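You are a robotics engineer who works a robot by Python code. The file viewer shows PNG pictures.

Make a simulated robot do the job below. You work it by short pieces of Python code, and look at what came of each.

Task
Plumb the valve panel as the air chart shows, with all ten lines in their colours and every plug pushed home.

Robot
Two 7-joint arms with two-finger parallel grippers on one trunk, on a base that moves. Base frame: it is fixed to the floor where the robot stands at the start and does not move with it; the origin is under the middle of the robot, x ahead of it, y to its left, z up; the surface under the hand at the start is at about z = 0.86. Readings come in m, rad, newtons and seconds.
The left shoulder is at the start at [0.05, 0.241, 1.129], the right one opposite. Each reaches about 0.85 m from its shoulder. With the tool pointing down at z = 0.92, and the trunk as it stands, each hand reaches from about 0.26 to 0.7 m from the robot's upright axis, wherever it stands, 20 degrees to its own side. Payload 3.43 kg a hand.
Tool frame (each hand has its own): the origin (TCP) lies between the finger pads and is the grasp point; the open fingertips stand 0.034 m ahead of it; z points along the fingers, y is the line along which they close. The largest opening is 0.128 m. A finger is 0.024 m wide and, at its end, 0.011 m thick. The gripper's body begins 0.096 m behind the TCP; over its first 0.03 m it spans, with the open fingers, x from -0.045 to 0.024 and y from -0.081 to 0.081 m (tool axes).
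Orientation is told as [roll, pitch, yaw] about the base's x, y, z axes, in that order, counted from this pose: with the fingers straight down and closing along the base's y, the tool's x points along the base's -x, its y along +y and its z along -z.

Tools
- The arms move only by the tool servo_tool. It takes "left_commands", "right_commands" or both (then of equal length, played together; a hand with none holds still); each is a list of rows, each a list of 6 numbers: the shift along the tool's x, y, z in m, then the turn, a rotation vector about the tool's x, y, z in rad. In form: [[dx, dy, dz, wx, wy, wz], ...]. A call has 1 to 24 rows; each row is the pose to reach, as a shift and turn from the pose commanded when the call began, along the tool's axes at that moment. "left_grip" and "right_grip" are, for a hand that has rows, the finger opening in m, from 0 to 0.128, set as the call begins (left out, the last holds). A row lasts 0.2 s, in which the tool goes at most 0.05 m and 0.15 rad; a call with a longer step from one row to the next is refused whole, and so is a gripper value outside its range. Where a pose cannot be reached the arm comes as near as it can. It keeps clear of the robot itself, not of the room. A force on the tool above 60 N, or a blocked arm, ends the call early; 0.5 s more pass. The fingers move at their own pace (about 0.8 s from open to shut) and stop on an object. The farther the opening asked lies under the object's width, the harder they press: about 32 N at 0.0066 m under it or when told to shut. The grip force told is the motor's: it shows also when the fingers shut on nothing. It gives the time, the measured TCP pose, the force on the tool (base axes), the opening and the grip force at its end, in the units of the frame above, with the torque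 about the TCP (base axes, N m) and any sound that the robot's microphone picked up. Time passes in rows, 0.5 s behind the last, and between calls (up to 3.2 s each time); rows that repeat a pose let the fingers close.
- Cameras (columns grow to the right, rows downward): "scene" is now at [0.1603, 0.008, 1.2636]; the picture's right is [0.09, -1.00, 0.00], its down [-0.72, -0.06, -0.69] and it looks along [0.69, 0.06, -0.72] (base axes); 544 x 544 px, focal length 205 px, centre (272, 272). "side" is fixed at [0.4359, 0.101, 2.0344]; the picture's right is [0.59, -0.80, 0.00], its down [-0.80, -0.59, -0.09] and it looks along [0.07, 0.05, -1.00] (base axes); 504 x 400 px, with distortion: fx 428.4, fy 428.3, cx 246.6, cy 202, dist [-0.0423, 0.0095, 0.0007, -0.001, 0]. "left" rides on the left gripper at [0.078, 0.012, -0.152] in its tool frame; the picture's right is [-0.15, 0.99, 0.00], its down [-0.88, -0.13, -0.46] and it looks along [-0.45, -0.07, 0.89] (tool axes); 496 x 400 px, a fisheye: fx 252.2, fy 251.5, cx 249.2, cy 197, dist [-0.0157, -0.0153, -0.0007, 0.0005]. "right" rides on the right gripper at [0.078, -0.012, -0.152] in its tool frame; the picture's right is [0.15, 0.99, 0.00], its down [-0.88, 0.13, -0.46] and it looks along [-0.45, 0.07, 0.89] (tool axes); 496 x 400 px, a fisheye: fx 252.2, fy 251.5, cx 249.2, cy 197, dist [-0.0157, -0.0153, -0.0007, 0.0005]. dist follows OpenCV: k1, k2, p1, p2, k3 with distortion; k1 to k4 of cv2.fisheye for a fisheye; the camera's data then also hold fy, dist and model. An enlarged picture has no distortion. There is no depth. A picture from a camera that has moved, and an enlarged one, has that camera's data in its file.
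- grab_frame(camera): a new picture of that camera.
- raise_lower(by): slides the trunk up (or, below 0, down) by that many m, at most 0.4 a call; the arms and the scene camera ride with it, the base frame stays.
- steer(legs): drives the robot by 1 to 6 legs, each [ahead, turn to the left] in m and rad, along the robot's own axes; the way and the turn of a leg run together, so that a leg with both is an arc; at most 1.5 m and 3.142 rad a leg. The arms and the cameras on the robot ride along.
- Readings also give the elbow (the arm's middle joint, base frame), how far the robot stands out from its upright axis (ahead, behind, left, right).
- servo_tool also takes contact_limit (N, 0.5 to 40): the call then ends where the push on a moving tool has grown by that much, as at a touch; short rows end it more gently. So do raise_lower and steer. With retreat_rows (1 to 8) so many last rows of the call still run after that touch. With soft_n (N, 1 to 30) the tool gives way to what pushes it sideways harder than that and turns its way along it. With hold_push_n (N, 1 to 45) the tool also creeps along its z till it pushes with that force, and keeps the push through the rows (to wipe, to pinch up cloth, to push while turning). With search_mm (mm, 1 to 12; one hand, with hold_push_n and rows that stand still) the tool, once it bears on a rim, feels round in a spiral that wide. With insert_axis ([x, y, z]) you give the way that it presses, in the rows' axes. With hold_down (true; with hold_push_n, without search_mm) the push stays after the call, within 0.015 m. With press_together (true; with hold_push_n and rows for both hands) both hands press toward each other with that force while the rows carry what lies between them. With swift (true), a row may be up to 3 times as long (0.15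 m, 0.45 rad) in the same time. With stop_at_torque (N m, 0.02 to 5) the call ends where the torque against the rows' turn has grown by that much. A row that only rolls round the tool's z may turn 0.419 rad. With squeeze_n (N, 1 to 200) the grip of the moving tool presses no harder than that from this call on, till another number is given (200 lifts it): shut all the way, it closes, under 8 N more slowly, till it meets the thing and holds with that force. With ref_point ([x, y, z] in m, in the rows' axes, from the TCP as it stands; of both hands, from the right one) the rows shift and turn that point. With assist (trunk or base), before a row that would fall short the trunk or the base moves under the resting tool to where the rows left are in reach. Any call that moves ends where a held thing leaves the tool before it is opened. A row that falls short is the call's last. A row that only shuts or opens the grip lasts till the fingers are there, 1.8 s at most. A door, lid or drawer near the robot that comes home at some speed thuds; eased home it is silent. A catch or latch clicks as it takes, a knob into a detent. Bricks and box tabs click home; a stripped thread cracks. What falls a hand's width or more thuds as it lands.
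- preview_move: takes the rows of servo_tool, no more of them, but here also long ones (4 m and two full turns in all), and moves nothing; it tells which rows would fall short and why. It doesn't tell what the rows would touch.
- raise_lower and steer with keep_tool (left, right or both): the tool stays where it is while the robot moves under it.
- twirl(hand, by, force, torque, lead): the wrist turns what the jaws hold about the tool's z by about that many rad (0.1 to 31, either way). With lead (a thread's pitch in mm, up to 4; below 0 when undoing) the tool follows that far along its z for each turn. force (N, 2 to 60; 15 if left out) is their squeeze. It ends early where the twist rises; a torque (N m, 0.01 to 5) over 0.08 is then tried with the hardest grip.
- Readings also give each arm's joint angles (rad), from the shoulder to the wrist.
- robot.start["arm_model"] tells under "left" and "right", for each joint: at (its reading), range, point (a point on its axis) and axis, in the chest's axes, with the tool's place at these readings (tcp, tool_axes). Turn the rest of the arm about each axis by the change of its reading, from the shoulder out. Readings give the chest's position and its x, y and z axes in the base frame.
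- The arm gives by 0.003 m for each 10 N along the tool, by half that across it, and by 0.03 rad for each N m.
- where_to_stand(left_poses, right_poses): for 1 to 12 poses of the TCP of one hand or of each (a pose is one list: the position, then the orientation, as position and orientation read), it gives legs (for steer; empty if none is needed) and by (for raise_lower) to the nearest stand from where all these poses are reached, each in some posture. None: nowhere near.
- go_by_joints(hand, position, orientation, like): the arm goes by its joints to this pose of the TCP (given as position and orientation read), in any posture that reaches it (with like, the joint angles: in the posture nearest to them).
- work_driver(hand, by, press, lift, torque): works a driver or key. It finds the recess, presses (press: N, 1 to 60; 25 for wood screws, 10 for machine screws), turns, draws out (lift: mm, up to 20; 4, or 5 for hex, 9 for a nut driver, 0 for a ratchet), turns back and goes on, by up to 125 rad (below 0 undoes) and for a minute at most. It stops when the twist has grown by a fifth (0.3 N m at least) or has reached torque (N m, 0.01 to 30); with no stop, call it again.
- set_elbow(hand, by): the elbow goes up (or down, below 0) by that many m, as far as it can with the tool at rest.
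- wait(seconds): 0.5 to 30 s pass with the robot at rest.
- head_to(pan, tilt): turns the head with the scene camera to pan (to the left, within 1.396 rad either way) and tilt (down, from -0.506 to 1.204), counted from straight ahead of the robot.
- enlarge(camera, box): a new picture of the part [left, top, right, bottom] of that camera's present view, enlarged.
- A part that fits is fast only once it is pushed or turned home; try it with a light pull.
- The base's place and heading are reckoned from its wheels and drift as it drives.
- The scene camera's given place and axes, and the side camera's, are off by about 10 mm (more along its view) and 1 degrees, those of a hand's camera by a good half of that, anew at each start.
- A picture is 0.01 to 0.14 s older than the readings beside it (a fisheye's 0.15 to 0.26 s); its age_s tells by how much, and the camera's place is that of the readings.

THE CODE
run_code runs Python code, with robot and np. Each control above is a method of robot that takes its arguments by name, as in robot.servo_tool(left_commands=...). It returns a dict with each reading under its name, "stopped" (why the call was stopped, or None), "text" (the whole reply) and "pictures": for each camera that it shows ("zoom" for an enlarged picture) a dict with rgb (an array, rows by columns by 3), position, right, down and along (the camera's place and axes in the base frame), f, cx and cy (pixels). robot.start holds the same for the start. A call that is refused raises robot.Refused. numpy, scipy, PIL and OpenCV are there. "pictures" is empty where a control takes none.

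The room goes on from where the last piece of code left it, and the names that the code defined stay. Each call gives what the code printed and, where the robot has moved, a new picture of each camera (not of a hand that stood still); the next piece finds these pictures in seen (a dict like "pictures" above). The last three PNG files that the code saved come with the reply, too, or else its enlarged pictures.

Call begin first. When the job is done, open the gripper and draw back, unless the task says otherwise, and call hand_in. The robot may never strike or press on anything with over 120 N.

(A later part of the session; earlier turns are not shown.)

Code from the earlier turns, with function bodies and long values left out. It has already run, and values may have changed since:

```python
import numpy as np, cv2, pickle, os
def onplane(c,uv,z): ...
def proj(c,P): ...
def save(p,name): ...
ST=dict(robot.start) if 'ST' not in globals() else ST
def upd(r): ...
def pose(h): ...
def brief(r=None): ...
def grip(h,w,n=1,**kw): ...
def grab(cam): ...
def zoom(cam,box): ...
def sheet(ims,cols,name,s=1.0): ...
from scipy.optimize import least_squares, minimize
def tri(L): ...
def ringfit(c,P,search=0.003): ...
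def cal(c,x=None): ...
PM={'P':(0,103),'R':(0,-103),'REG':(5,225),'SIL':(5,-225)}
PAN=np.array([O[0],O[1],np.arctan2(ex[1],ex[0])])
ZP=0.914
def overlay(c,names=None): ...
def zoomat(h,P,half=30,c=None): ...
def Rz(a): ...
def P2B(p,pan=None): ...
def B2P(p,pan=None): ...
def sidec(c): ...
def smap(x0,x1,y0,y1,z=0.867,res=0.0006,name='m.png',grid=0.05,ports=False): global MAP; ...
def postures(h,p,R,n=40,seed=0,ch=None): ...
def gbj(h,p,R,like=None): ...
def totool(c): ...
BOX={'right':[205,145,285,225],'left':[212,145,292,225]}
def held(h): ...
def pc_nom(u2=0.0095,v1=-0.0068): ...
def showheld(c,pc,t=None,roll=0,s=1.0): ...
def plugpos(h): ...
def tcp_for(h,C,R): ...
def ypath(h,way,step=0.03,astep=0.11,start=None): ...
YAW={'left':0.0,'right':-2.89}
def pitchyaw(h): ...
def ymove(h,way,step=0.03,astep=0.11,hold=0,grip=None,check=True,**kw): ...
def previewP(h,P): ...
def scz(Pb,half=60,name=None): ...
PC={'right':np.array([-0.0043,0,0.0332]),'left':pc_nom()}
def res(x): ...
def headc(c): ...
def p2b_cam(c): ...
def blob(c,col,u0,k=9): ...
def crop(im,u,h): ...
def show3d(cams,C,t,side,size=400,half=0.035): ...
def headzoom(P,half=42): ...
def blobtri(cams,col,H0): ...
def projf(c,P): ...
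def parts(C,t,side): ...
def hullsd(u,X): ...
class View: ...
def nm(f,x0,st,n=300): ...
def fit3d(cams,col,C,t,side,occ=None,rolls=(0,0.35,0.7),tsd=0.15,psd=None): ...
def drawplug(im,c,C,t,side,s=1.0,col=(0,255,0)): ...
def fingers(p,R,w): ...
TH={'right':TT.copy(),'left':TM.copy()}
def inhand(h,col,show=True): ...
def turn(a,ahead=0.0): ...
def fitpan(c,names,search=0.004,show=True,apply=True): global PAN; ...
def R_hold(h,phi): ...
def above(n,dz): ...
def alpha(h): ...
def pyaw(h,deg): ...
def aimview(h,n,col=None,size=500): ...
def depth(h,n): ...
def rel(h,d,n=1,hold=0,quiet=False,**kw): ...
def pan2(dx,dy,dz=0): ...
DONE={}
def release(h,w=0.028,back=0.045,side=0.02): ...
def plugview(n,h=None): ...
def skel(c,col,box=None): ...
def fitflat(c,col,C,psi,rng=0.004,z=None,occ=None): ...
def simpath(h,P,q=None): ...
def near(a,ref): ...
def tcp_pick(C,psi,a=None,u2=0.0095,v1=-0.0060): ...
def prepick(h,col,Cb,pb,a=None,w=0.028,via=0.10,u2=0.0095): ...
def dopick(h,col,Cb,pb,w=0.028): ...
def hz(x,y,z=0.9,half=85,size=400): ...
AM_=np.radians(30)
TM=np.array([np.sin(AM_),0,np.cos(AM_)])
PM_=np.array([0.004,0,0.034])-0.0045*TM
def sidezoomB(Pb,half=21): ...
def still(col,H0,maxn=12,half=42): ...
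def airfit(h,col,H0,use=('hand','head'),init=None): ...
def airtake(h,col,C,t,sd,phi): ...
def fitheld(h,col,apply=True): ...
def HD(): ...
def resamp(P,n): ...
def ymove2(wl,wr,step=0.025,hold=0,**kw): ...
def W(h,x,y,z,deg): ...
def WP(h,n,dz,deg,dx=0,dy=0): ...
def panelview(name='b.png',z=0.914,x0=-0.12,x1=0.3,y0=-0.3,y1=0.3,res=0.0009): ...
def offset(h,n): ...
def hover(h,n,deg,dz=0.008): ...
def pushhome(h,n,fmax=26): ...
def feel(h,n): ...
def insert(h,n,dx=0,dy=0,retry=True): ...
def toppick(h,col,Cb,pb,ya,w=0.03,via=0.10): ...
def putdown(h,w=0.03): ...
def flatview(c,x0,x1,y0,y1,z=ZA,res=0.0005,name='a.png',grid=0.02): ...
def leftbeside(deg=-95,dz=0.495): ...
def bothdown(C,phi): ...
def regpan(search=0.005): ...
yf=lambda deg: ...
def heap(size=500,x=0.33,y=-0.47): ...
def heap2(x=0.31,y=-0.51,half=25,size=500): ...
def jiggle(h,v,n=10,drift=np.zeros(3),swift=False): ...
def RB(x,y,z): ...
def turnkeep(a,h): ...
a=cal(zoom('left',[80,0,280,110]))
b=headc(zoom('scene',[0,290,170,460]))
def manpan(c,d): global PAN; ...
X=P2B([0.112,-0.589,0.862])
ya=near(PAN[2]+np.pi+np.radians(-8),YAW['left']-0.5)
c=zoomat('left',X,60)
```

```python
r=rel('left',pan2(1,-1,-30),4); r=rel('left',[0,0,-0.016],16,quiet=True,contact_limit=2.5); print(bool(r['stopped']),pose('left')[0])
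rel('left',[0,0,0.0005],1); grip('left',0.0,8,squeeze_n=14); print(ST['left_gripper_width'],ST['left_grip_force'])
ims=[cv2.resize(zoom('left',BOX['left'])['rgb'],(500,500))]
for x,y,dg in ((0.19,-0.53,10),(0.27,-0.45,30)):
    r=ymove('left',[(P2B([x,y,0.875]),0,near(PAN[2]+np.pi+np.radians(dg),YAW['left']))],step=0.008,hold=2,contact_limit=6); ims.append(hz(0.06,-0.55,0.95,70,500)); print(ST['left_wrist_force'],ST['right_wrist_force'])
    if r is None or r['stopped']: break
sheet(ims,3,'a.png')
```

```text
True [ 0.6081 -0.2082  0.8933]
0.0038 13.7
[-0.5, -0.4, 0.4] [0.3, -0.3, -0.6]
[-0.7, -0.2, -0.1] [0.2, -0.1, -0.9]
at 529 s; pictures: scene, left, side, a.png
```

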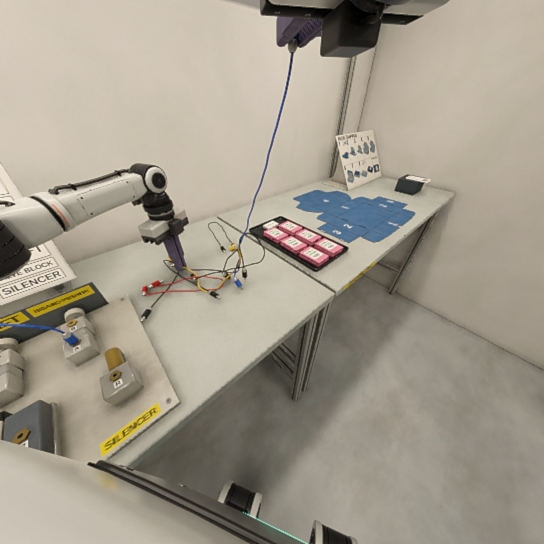

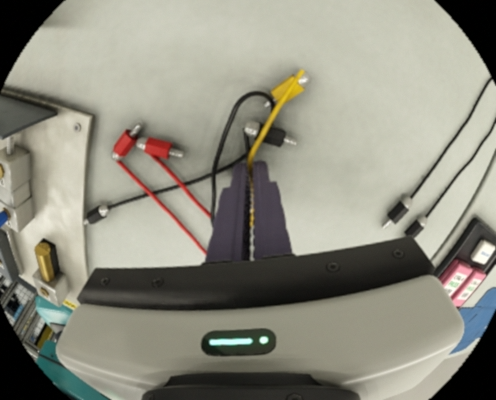

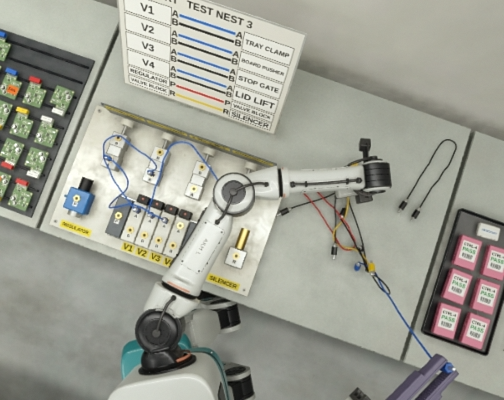

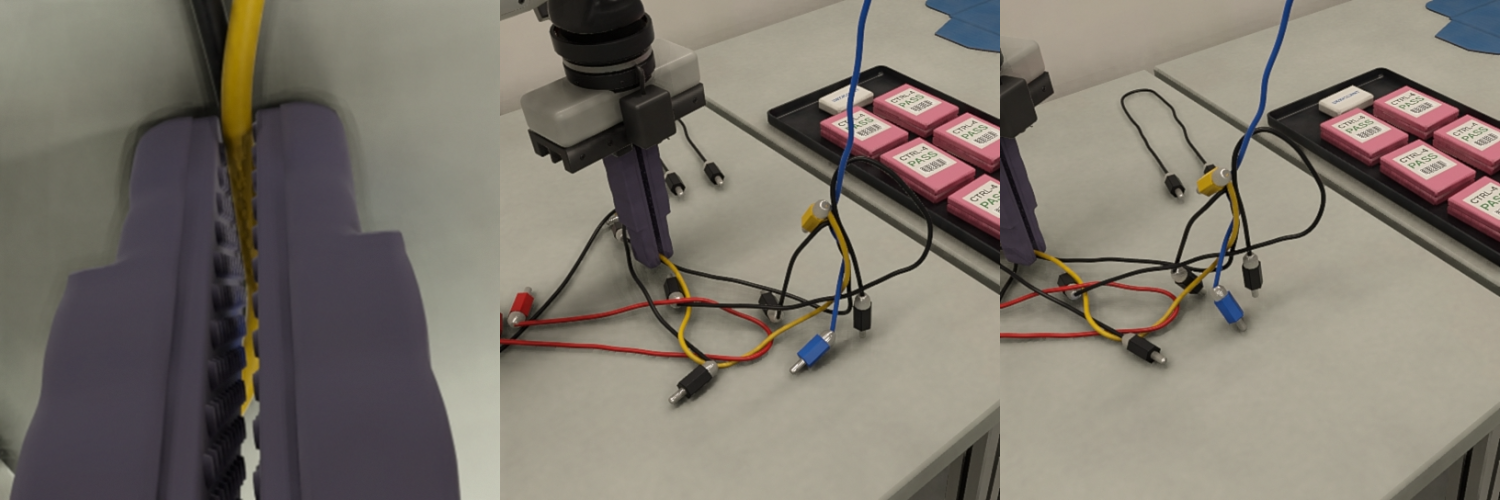

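```python
ims=[]
for x,y,z in ((-0.09,-0.64,1.36),(-0.15,-0.67,1.37),(-0.20,-0.70,1.38)):
    r=ymove('right',[(P2B([x,y,z]),1.5,YAW['right'])],step=0.008,hold=3,contact_limit=5); print(ST['left_wrist_force'],ST['right_wrist_force']); ims.append(hz(0.08,-0.53,0.97,60,500))
    if r is None or r['stopped']: break
sheet(ims,3,'a.png'); brief()
```

```text
[0.2, 1.0, 1.1] [0.1, 0.2, -0.1]
[-1.1, -0.4, 0.6] [0.7, 0.4, -1.0]
[0.6, -0.1, 0.3] [-0.6, -0.3, -0.2]
t=539.9 stop=None
 l p=[ 0.7164 -0.028   0.9087] o=[ 0.     0.003 -2.319] F=[0.6, -0.1, 0.3] w=0.0038 g=13.6 q=[ 1.53  0.94 -1.5   1.07  1.53 -1.59 -1.46]
 r p=[ 0.3146 -0.3997  1.383 ] o=[0.005 1.502 2.946] F=[-0.6, -0.3, -0.2] w=0.0142 g=32.4 q=[ 1.94  0.81 -1.05  2.02  1.08 -1.08 -2.24]
at 540 s; pictures: scene, right, side, a.png
```

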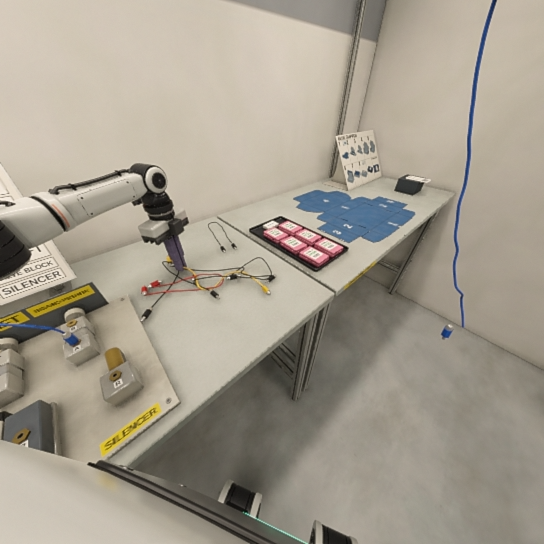

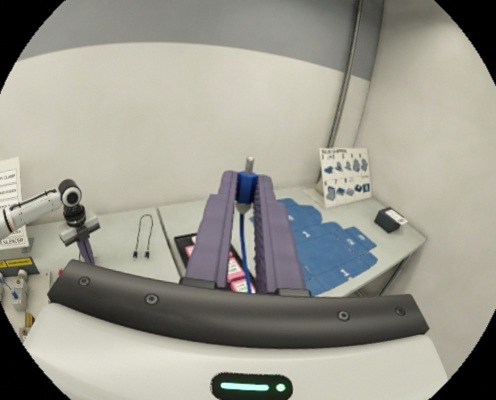

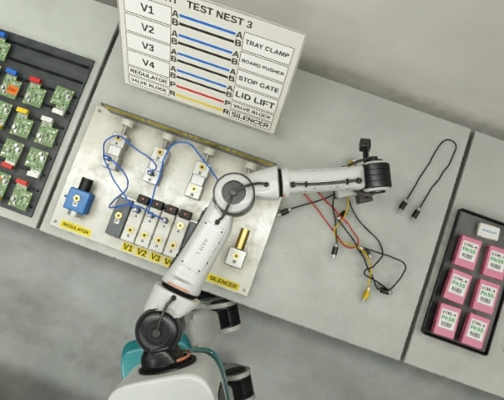

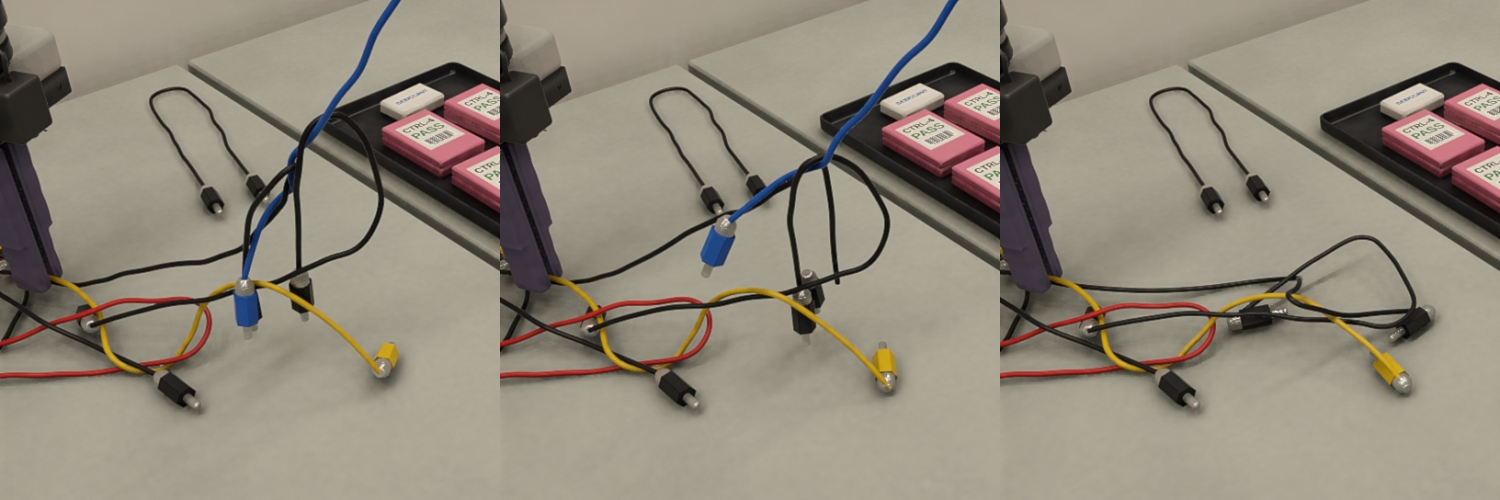

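```python
rel('left',[0,0,-0.008],2); grip('left',0.035,5,squeeze_n=200); rel('left',[0,0,0.12],6)
ymove('left',[(P2B([0.2,-0.3,1.10]),-0.3,HD()-0.9),(RB(0.42,0.33,1.13),-AM_,HD()-1.2)])
ymove('right',[(P2B([-0.2,-0.68,1.46]),1.55,YAW['right']),(RB(0.46,-0.12,1.46),1.55,HD()-2.96)],step=0.015)
turn(0.4); turn(0.4); upd(robot.head_to(pan=0.089,tilt=0.81)); regpan(0.008); regpan(0.002); brief(); print(B2P(plugpos('right')))
smap(-0.12,0.42,-0.74,-0.26,name='b.png',res=0.0007)
```

```text
base [0.0004, -0.0009, -0.345] in panel [-0.4079 -0.2147  0.    ] -36.8 None
base [0.0017, 0.0028, 0.052] in panel [-0.4056 -0.2115  0.    ] -14.0 None
panel shift [  3.8  -3.6 -11.2] resid mm [0.1 0.  0.  0.  0.  0.  0.1 0.1 0.1 0.  0.1 0. ]
panel shift [ 0.  0. -0.] resid mm [0.  0.  0.1 0.  0.  0.  0.1 0.1 0.  0.1 0.1 0.1]
t=558.1 stop=None
 l p=[0.3916 0.3686 1.1562] o=[-0.003 -0.524 -1.134] F=[-0.1, -0.1, 0.1] w=0.0345 g=0.0 q=[ 1.88  1.32 -1.23  1.67  2.11 -1.78 -0.62]
 r p=[ 0.4379 -0.097   1.4607] o=[ 0.104  1.544 -2.798] F=[-0.4, -0.5, -0.6] w=0.0141 g=32.4 q=[ 2.27  0.68 -1.06  2.01  1.05 -1.58 -2.03]
[ 0.0117 -0.4314  1.46  ]
at 562 s; pictures: scene, right, left, side, b.png
```

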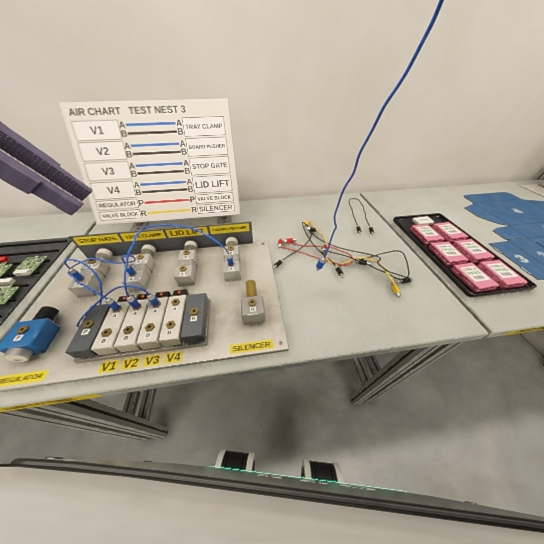

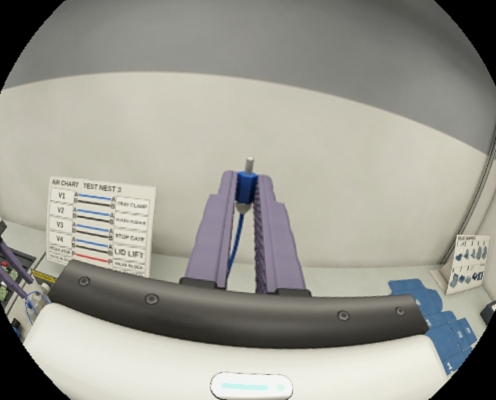

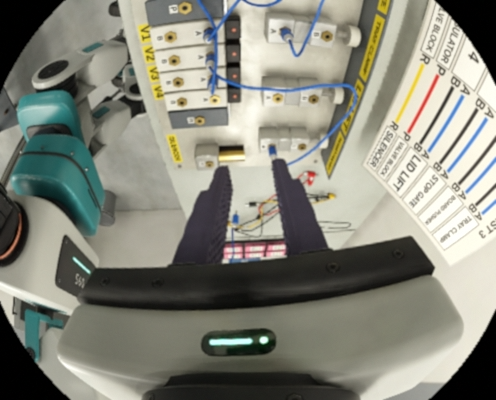

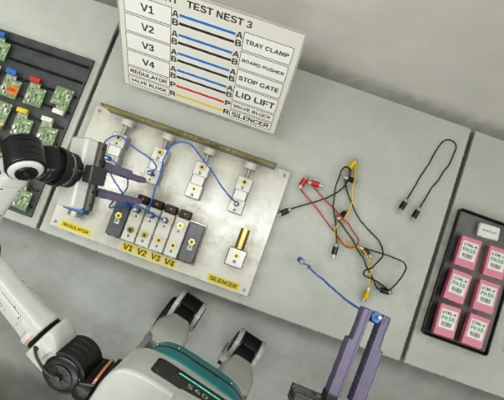

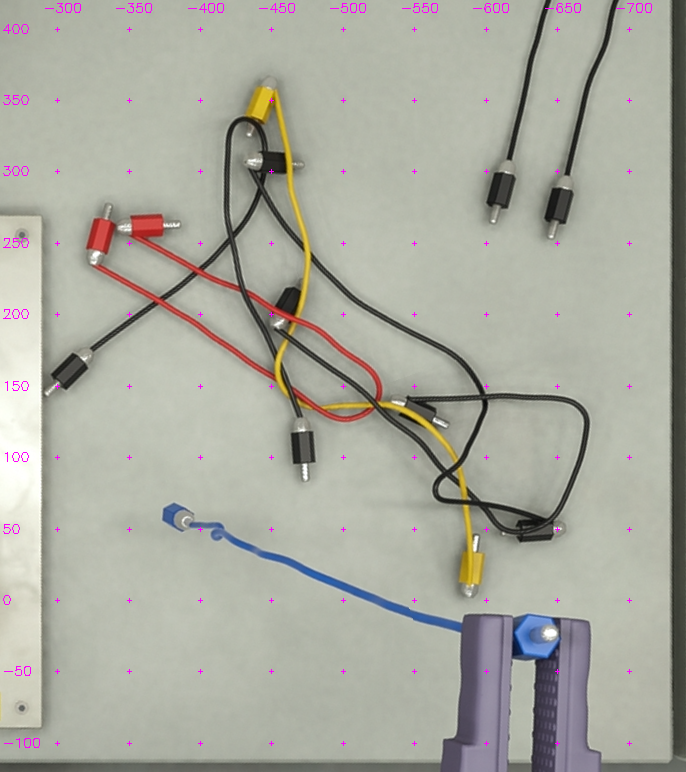

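```python
lib=r'''
def findhang(col,uh,us):
    a=headc(grab('scene')); S=p2b_cam(sidec(robot.start['pictures']['side']))
    X=tri([(a,uh),(S,us)]); print('hang guess',B2P(X),proj(a,X)-uh); return X
def beside(h,H0,deg,via=None,back=0.075):
    phi=near(HD()+np.radians(deg),YAW[h]); d=np.array([np.cos(phi),np.sin(phi),0]); PC[h]=PM_.copy(); TH[h]=TM.copy()
    way=([(v,-AM_,phi) for v in via] if via is not None else [])+[(H0-back*d+[0,0,0.015],-AM_,phi)]
    r=ymove(h,way,grip=0.06,hold=1); return phi if r is not None and not r['stopped'] else None
'''
open('lib20.py','w').write(lib); exec(lib)
H0=findhang('blue',(320,265),(300,260))
phi=beside('left',H0,-75,[P2B([0.0,-0.1,1.14]),H0+pan2(0,90,110)]); still('blue',H0)
C,t,sd,ims=airfit('left','blue',H0); sheet(ims,2,'a.png'); brief()
```

```text
hang guess [ 0.0499 -0.3812  0.9598] [[-0.8546 -0.0474]]
still after 3 [0. 0.]
hang [ 0.4591 -0.0966  0.9606] [ 0.005  -0.4358  0.9606] tilt [0.4 0.2] score 0.88 blob err [array([-3.4, -4.1]), array([ 1.7, -4.1])]
t=572.0 stop=None
 l p=[0.4574 0.0512 1.002 ] o=[-0.001 -0.528 -1.253] F=[-0.5, 0.9, 0.7] w=0.0597 g=0.1 q=[ 1.63  0.65 -1.47  1.86  1.71 -1.16 -0.1 ]
 r p=[ 0.4379 -0.0971  1.4607] o=[ 0.105  1.545 -2.797] F=[0.1, 0.0, -0.2] w=0.0141 g=31.8 q=[ 2.26  0.69 -1.06  2.03  1.04 -1.58 -2.02]
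at 572 s; pictures: scene, left, side, a.png
```

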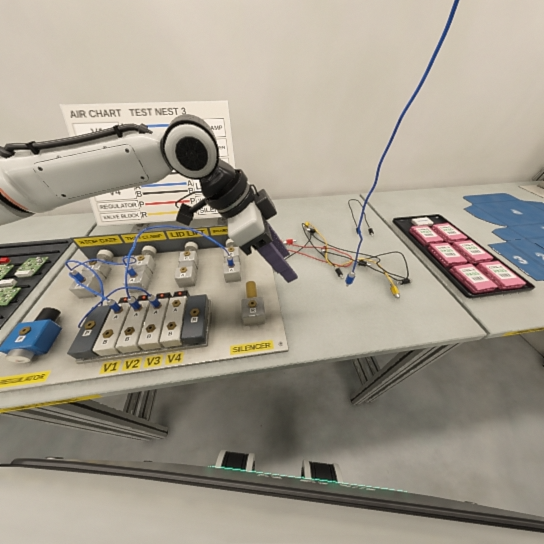

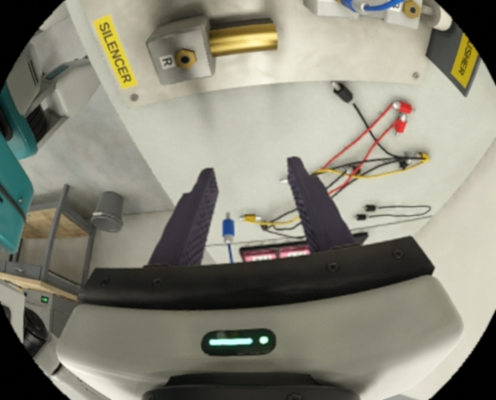

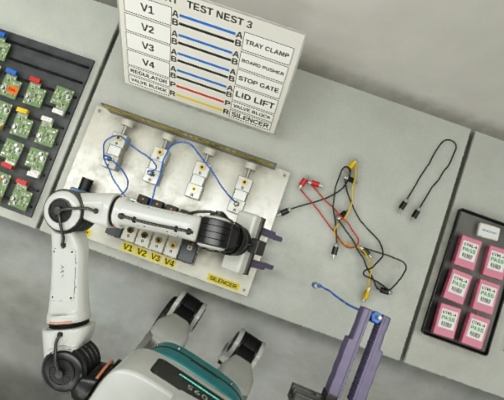

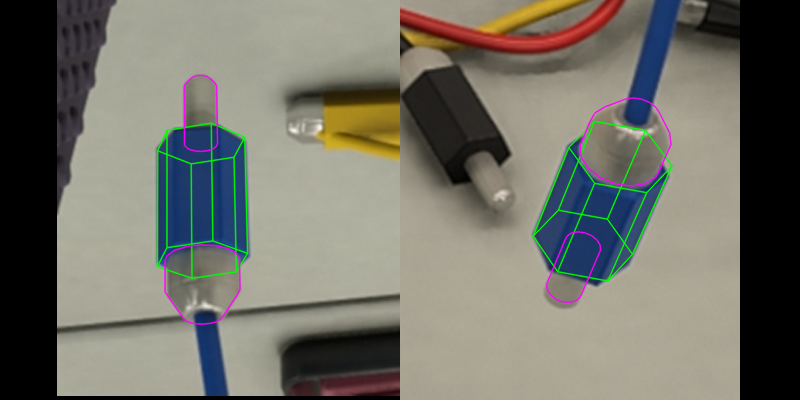

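```python
ims=airtake('left','blue',C,t,sd,phi)
assert 0.011<ST['left_gripper_width']<0.016
PC['left']=PC['left']+0.001*np.array([np.cos(AM_),0,-np.sin(AM_)])
hd=HD(); print(YAW,hd)
r=ymove2([(P2B([0.02,-0.33,1.08]),-AM_,phi),(P2B([0.05,-0.22,1.22]),0.3,hd-2.3),(P2B([0.05,-0.27,1.36]),1.1,hd-3.1),(P2B([0.02,-0.40,1.45]),1.75,hd-3.3)],
         [(P2B([0.03,-0.55,1.38]),1.4,hd-2.96),(P2B([0.03,-0.58,1.22]),0.7,hd-3.4),(P2B([0.02,-0.55,1.08]),0.0,hd-4.2),(P2B([0.0,-0.45,0.99]),-0.55,hd-4.9)],step=0.02,hold=1)
brief(); sheet(ims,2,'a.png')
```

```text
between fingers: off [-1.1 -0.5  1. ] moved [ 0.4 -0.6  0.7] score 0.59
width 0.0146
held: along -1.0 mm, across 0.5 mm, score 0.60
{'left': np.float64(-1.2569969389957472), 'right': -2.895} 0.052
PREVIEW left hand would fall short: row 17, 18, 19, 20, 21, 22, 23, 24 (row 17: the arm would meet the robot's body; short by 0.011 m and 0.105 rad; the last pose is in reach with the trunk moved by -0.2 m; with assist the robot looks for a place from which the rows are in reach)
t=577.4 stop=None
 l p=[ 0.4538 -0.0832  0.9871] o=[-0.001 -0.523 -1.263] F=[-0.9, 0.0, 0.9] w=0.0146 g=31.9 q=[ 1.63  0.25 -1.52  1.67  1.58 -1.11  0.11]
 r p=[ 0.4379 -0.0971  1.4607] o=[ 0.106  1.544 -2.796] F=[0.4, 0.2, -0.6] w=0.0141 g=31.9 q=[ 2.26  0.69 -1.06  2.04  1.04 -1.58 -2.02]
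at 577 s; pictures: scene, left, side, a.png
```

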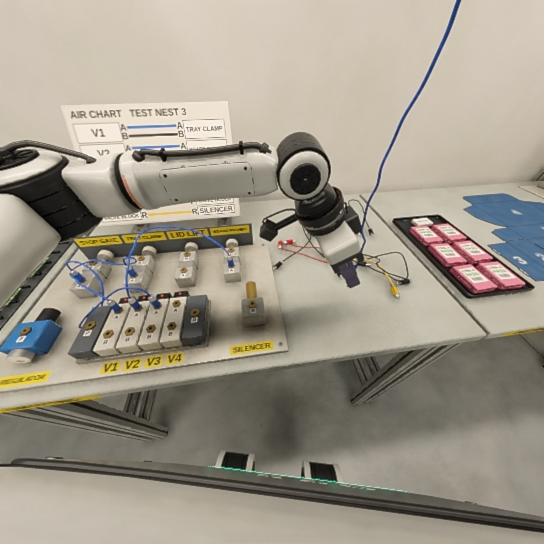

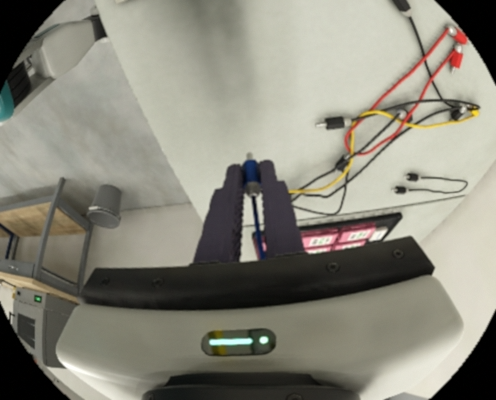

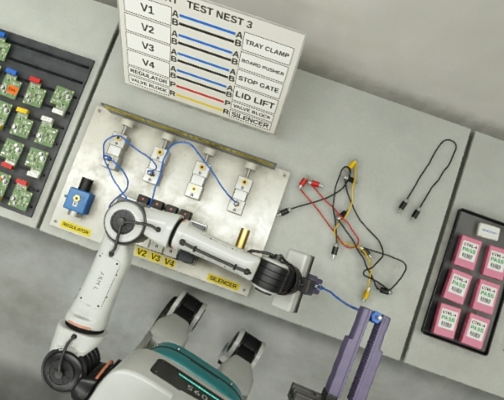

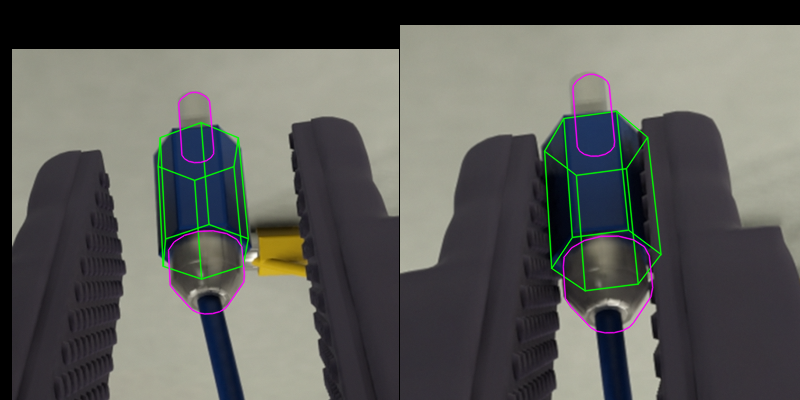

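```python
def swap():
    hd=HD()
    return ymove2([(RB(0.46,0.03,1.08),-AM_,YAW['left']),(RB(0.50,0.15,1.22),0.3,hd-2.3),(RB(0.52,0.14,1.36),1.1,hd-3.3),(RB(0.49,0.0,1.46),1.75,hd-3.8)],
         [(RB(0.48,-0.22,1.38),1.4,hd-2.96),(RB(0.50,-0.24,1.22),0.7,hd-3.4),(RB(0.49,-0.20,1.08),0.0,hd-4.2),(RB(0.47,-0.03,0.995),-0.55,hd-4.9)],step=0.02,hold=1)
r=swap(); brief(); save(hz(0.03,-0.33,1.03,70,500),'a.png')
```

```text
t=587.3 stop=None
 l p=[0.4677 0.0464 1.4567] o=[-3.133  1.389 -0.604] F=[0.2, -0.7, -0.4] w=0.0146 g=32.7 q=[ 2.36  0.77 -1.52  2.01  0.82 -0.69 -1.76]
 r p=[ 0.472  -0.0193  1.0167] o=[-0.004 -0.546  1.437] F=[-1.0, -0.8, 0.3] w=0.0142 g=32.0 q=[ 1.84  0.69 -1.71  1.81  1.95 -1.04 -0.33]
at 587 s; pictures: scene, right, left, side, a.png
```

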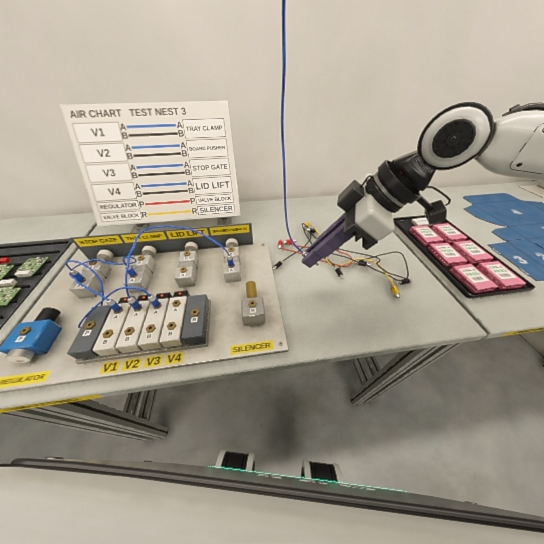

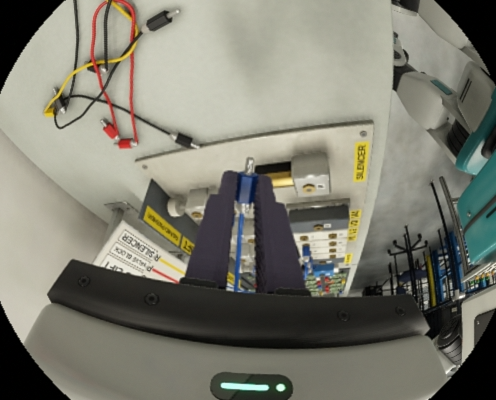

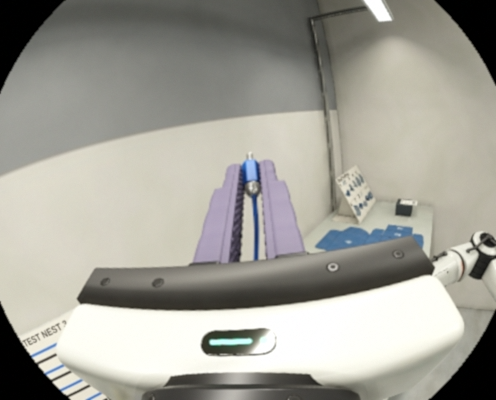

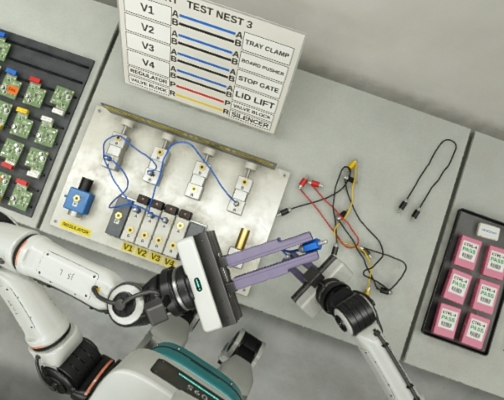

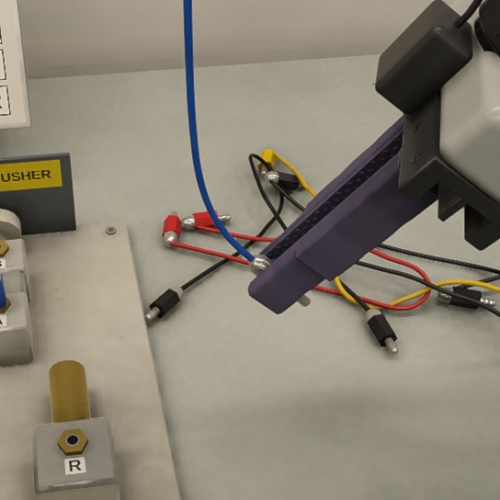

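```python
Hx=plugpos('right'); grip('right',0.06,5)
phi=YAW['right']; d=np.array([np.cos(phi),np.sin(phi),0]); PC['right']=PM_.copy(); TH['right']=TM.copy()
H0=Hx+0.02*d-[0,0,0.025]
ymove('right',[(H0-0.075*d+[0,0,0.015],-AM_,phi)]); upd(robot.wait(seconds=4)); still('blue',H0)
C,t,sd,ims=airfit('right','blue',H0); sheet(ims,2,'a.png')
```

```text
still after 3 [0. 0.]
hang [0.4608 0.0383 0.973 ] [ 0.0446 -0.3068  0.973 ] tilt [-0.3  0.2] score 0.76 blob err [array([ 4., -4.]), array([-0.9, -4. ])]
at 597 s; pictures: scene, right, side, a.png
```

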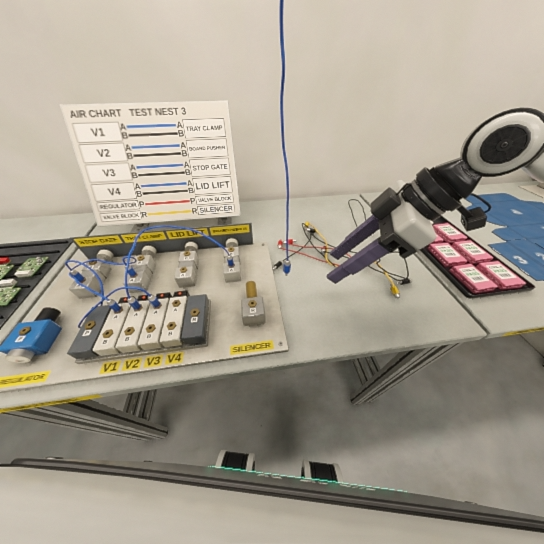

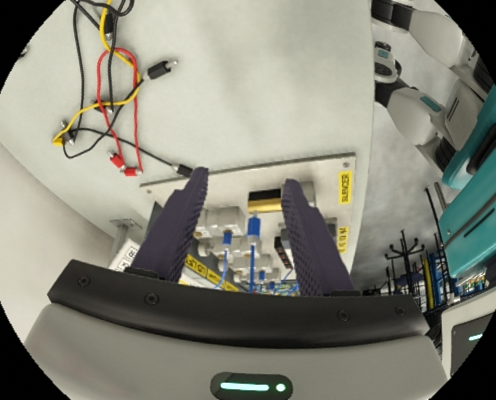

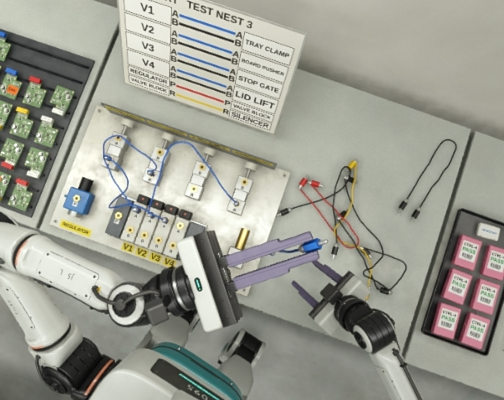

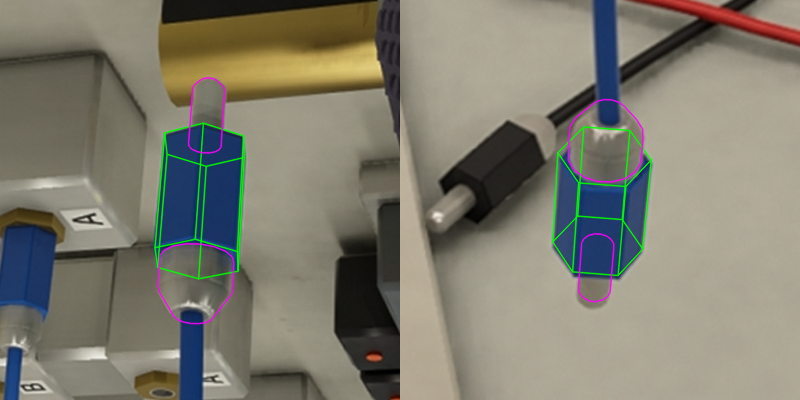

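```python
ims=airtake('right','blue',C,t,sd,phi)
assert 0.011<ST['right_gripper_width']<0.016
def unswap():
    hd=HD()
    return ymove2([(RB(0.52,0.10,1.37),1.3,hd-3.5),(RB(0.52,0.15,1.25),0.5,hd-2.6),(RB(0.50,0.13,1.13),-AM_,hd-1.4)],
         [(RB(0.47,-0.05,1.03),-AM_,YAW['right']),(RB(0.49,-0.15,1.08),-AM_,hd-4.8),(RB(0.50,-0.17,1.12),-AM_,hd-4.8)],step=0.02,hold=1)
r=unswap(); assert r is not None
turn(0.36); upd(robot.head_to(pan=0.0,tilt=0.81)); regpan(0.006); brief(); sheet(ims,2,'a.png'); print(B2P(plugpos('left')),B2P(plugpos('right')))
```

```text
between fingers: off [ 0.7 -0.7  0.7] moved [-0.5  0.2 -0.2] score 0.73
width 0.0138
held: along 0.5 mm, across 0.2 mm, score 0.68
base [0.0016, 0.0044, 0.408] in panel [-0.4055 -0.21    0.    ] 7.0 None
panel shift [ 1.3 -1.2 -3.9] resid mm [0.1 0.1 0.1 0.  0.  0.1 0.1 0.  0.  0.1 0.  0.1 0. ]
t=612.5 stop=None
 l p=[0.4009 0.3297 1.1567] o=[ 0.003 -0.526 -0.998] F=[-0.7, -0.3, 0.0] w=0.0146 g=31.7 q=[ 2.22  0.75 -1.87  1.48  2.35 -1.36 -0.7 ]
 r p=[0.5326 0.0324 1.1482] o=[-0.001 -0.521  1.892] F=[-0.3, -0.6, -1.1] w=0.0139 g=32.2 q=[ 2.    0.82 -1.58  1.43  2.21 -1.54 -0.77]
[ 0.0721 -0.0206  1.1308] [ 0.1118 -0.3172  1.1207]
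at 612 s; pictures: scene, right, left, side, a.png
```

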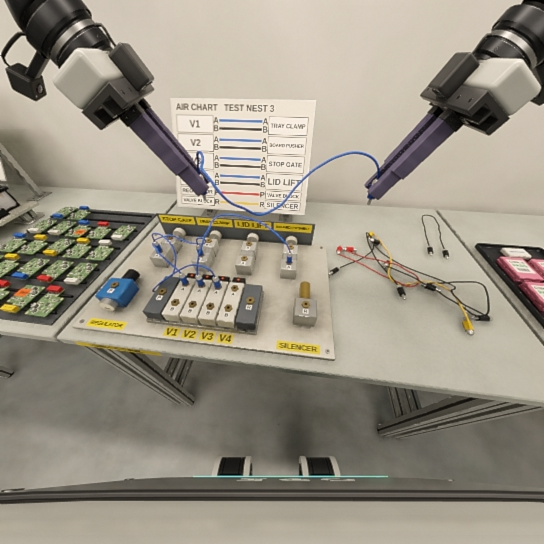

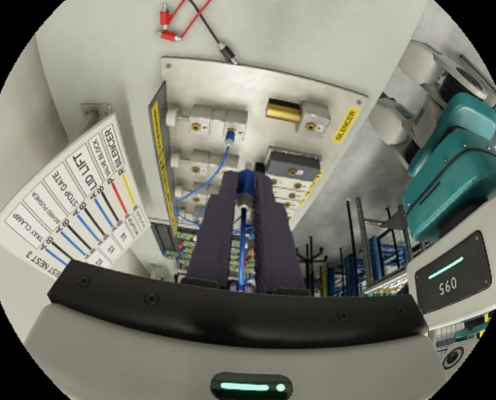

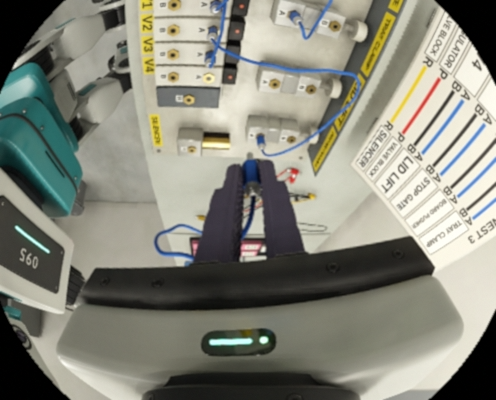

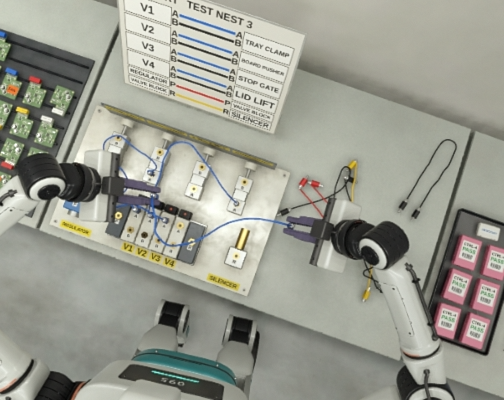

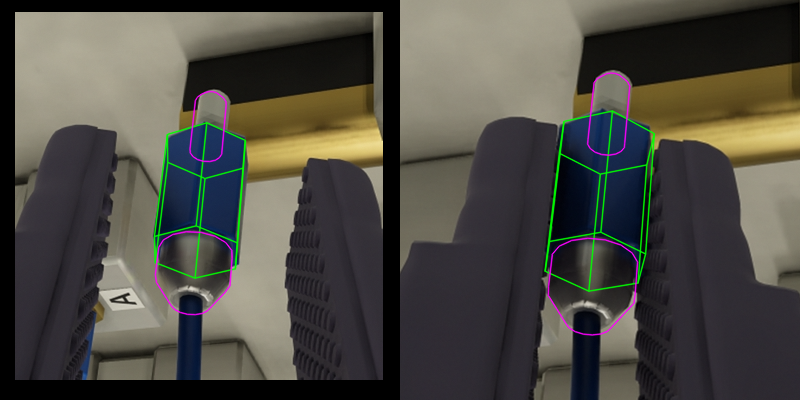

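```python
r=ymove2([WP('left','LLA',0.14,-75),WP('left','LLA',0.05,-75)],[W('right',0.11,-0.46,1.09,85),W('right',0.11,-0.46,1.03,85)],step=0.02,hold=1)
ims=hover('left','LLA',-75); brief(); panelview(x0=-0.1,y0=-0.45,y1=0.15); sheet(ims,2,'a.png')
```

```text
offset [-0.1 -0.1  8.9] port seen off [-0.6 -0. ]
left LLA tip-port mm (panel axes) [-0.7 -0.3  8.9] tilt deg [-0. -0.]
t=616.9 stop=None
 l p=[0.4706 0.3086 0.9725] o=[ 0.    -0.524 -1.025] F=[-0.1, -0.8, -0.1] w=0.0146 g=31.7 q=[ 1.85  0.6  -1.94  1.41  2.22 -1.02 -0.82]
 r p=[ 0.5675 -0.105   1.0574] o=[-0.002 -0.531  1.768] F=[-1.0, 0.8, 0.4] w=0.0139 g=32.6 q=[ 1.86  1.2  -1.61  1.56  2.11 -1.5  -0.96]
at 617 s; pictures: scene, right, left, side, b.png, a.png
```

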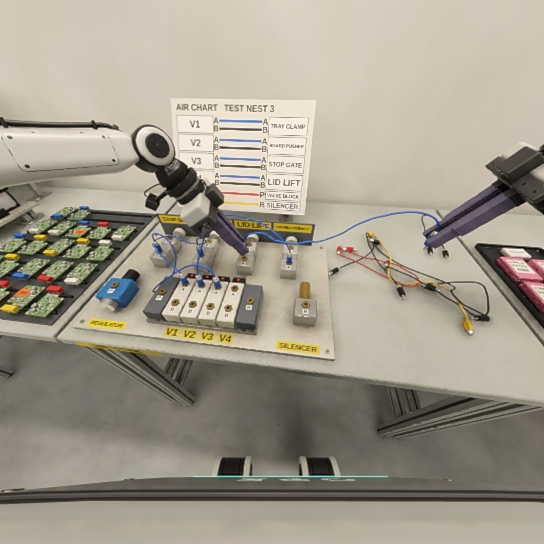

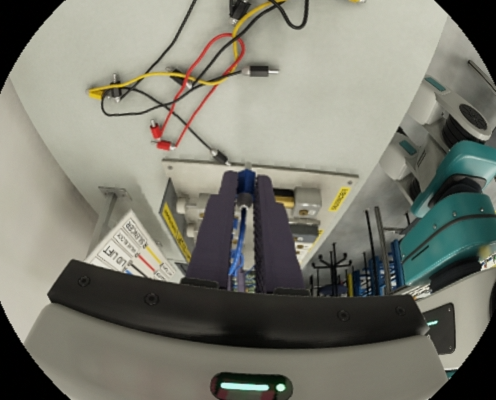

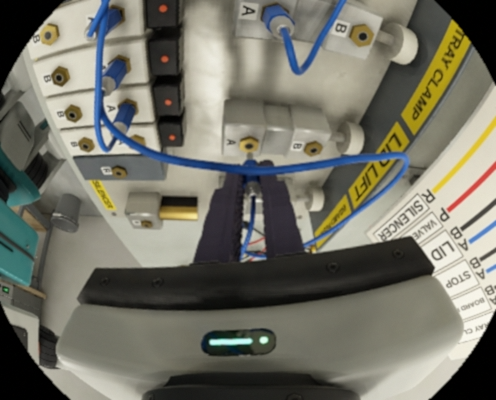

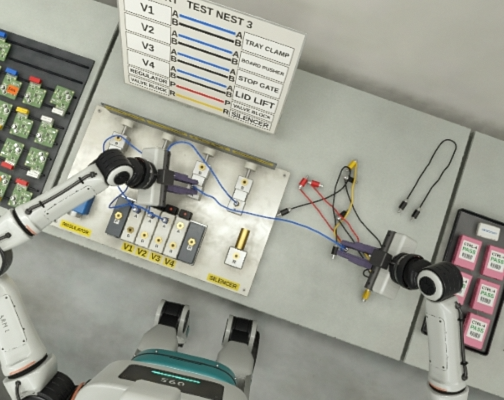

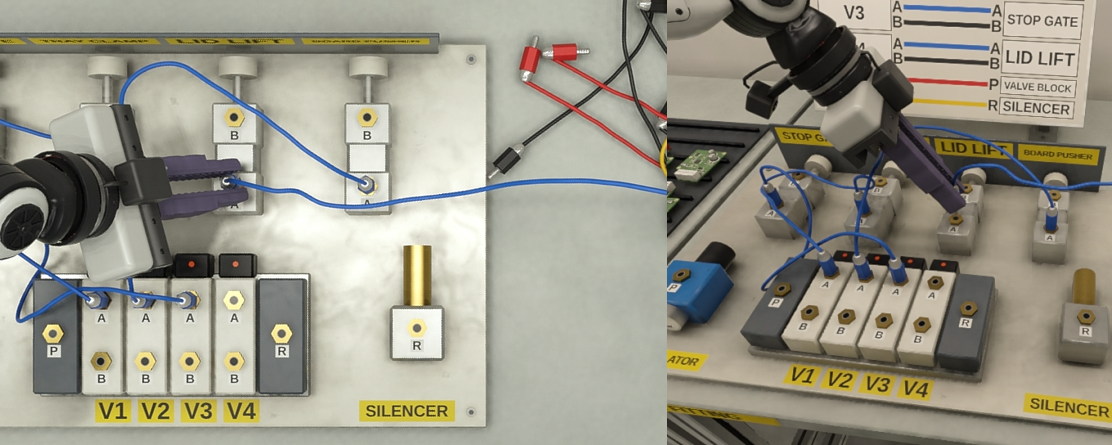

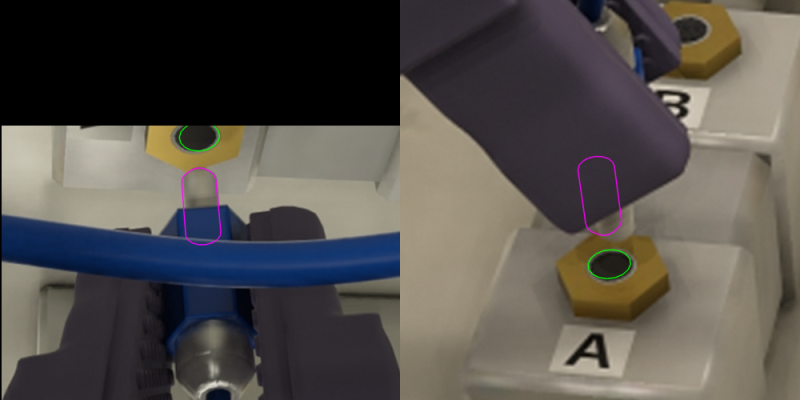

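```python
ok=insert('left','LLA',0,1.2); print(ok)
assert ok
grip('left',0.028,3); p,R=pose('left'); rel('left',-R[:,2]*0.05,4); rel('left',pan2(0,30,110),5)
ymove('left',[W('left',0.0,0.22,1.14,-60)])
ims=plugview('LLA')
ymove('right',[W('right',0.07,-0.28,1.05,80),WP('right','V4A',0.06,75)],step=0.015); brief()
panelview(); sheet(ims,1,'a.png')
```

```text
first stop: depth 4.8 stopped None [0.0, 0.1, -1.5]
push: depth 10.6 free None [-4.4  0.8 10.1]
push: depth 12.9 free snap [-3.7  1.8 15.9]
eased [-3.8 -1.3  0.2] depth 12.9; pull [-0.9 -1.2 -8. ] depth 12.8
True
t=641.7 stop=None
 l p=[0.2635 0.5424 1.1673] o=[ 0.01  -0.523 -0.772] F=[-0.3, 0.4, 0.9] w=0.0284 g=0.0 q=[ 2.34  1.22 -1.87  1.39  2.19 -1.72 -0.88]
 r p=[0.3801 0.2591 1.0262] o=[ 0.007 -0.53   1.591] F=[0.8, -0.6, 0.2] w=0.0139 g=32.2 q=[ 1.9   0.31 -1.7   1.74  1.75 -0.97  0.26]
at 642 s; pictures: scene, right, left, side, b.png, a.png
```

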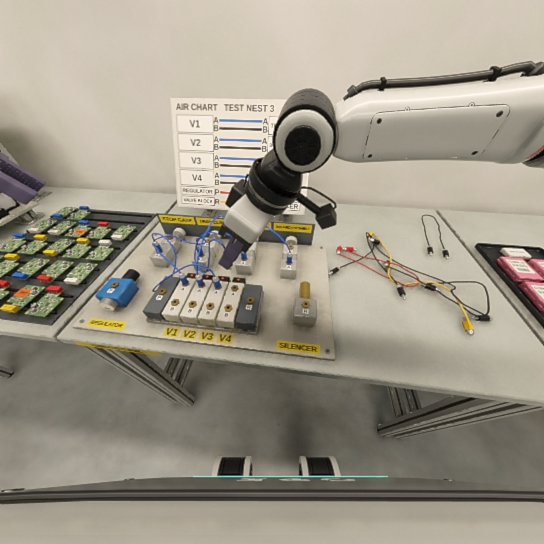

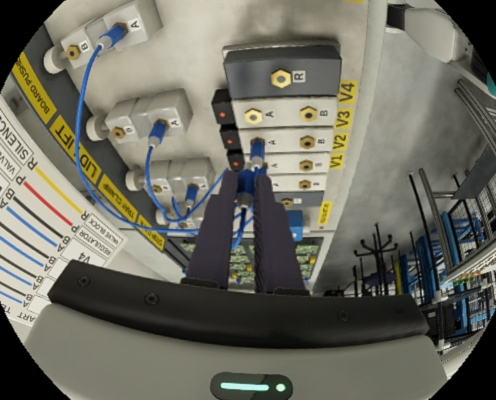

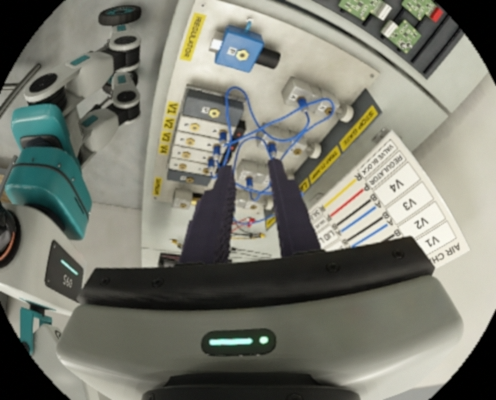

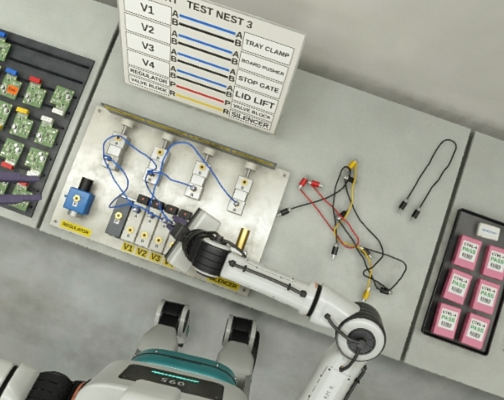

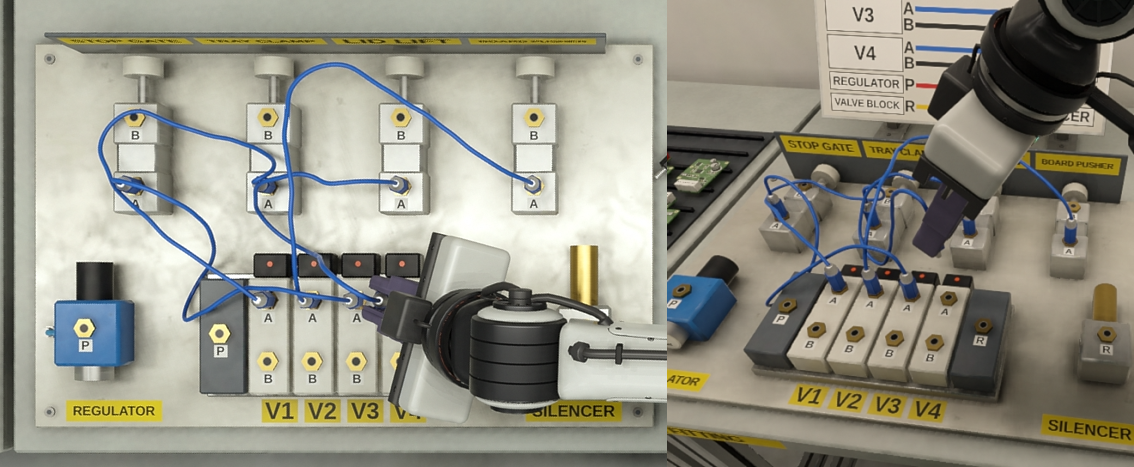

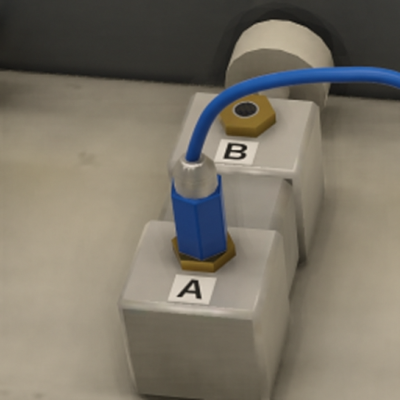

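```python
ims=hover('right','V4A',75)
ok=insert('right','V4A'); print(ok)
if ok:
    release('right'); rel('right',pan2(-10,-50,90),4); ymove('right',[W('right',-0.04,-0.33,1.15,70)])
sheet(ims+plugview('V4A'),3,'a.png'); panelview()
```

```text
offset [-0.8 -1.8  6.5] port seen off [-0.2 -1.4]
offset [ 0.1 -1.   7.4] port seen off [-0.4  0.8]
offset [-0.2 -0.1  7.5] port seen off [-0.7  0.4]
right V4A tip-port mm (panel axes) [-1.   0.2  7.5] tilt deg [0.  0.1]
first stop: depth 4.8 stopped None [-0.1, 0.5, -0.3]
push: depth 11.7 free snap [-0.8 -2.   9.9]
eased [0.8 0.2 0.7] depth 11.7; pull [ -0.6  -0.5 -10.4] depth 11.6
True
at 661 s; pictures: scene, right, side, a.png, b.png
```

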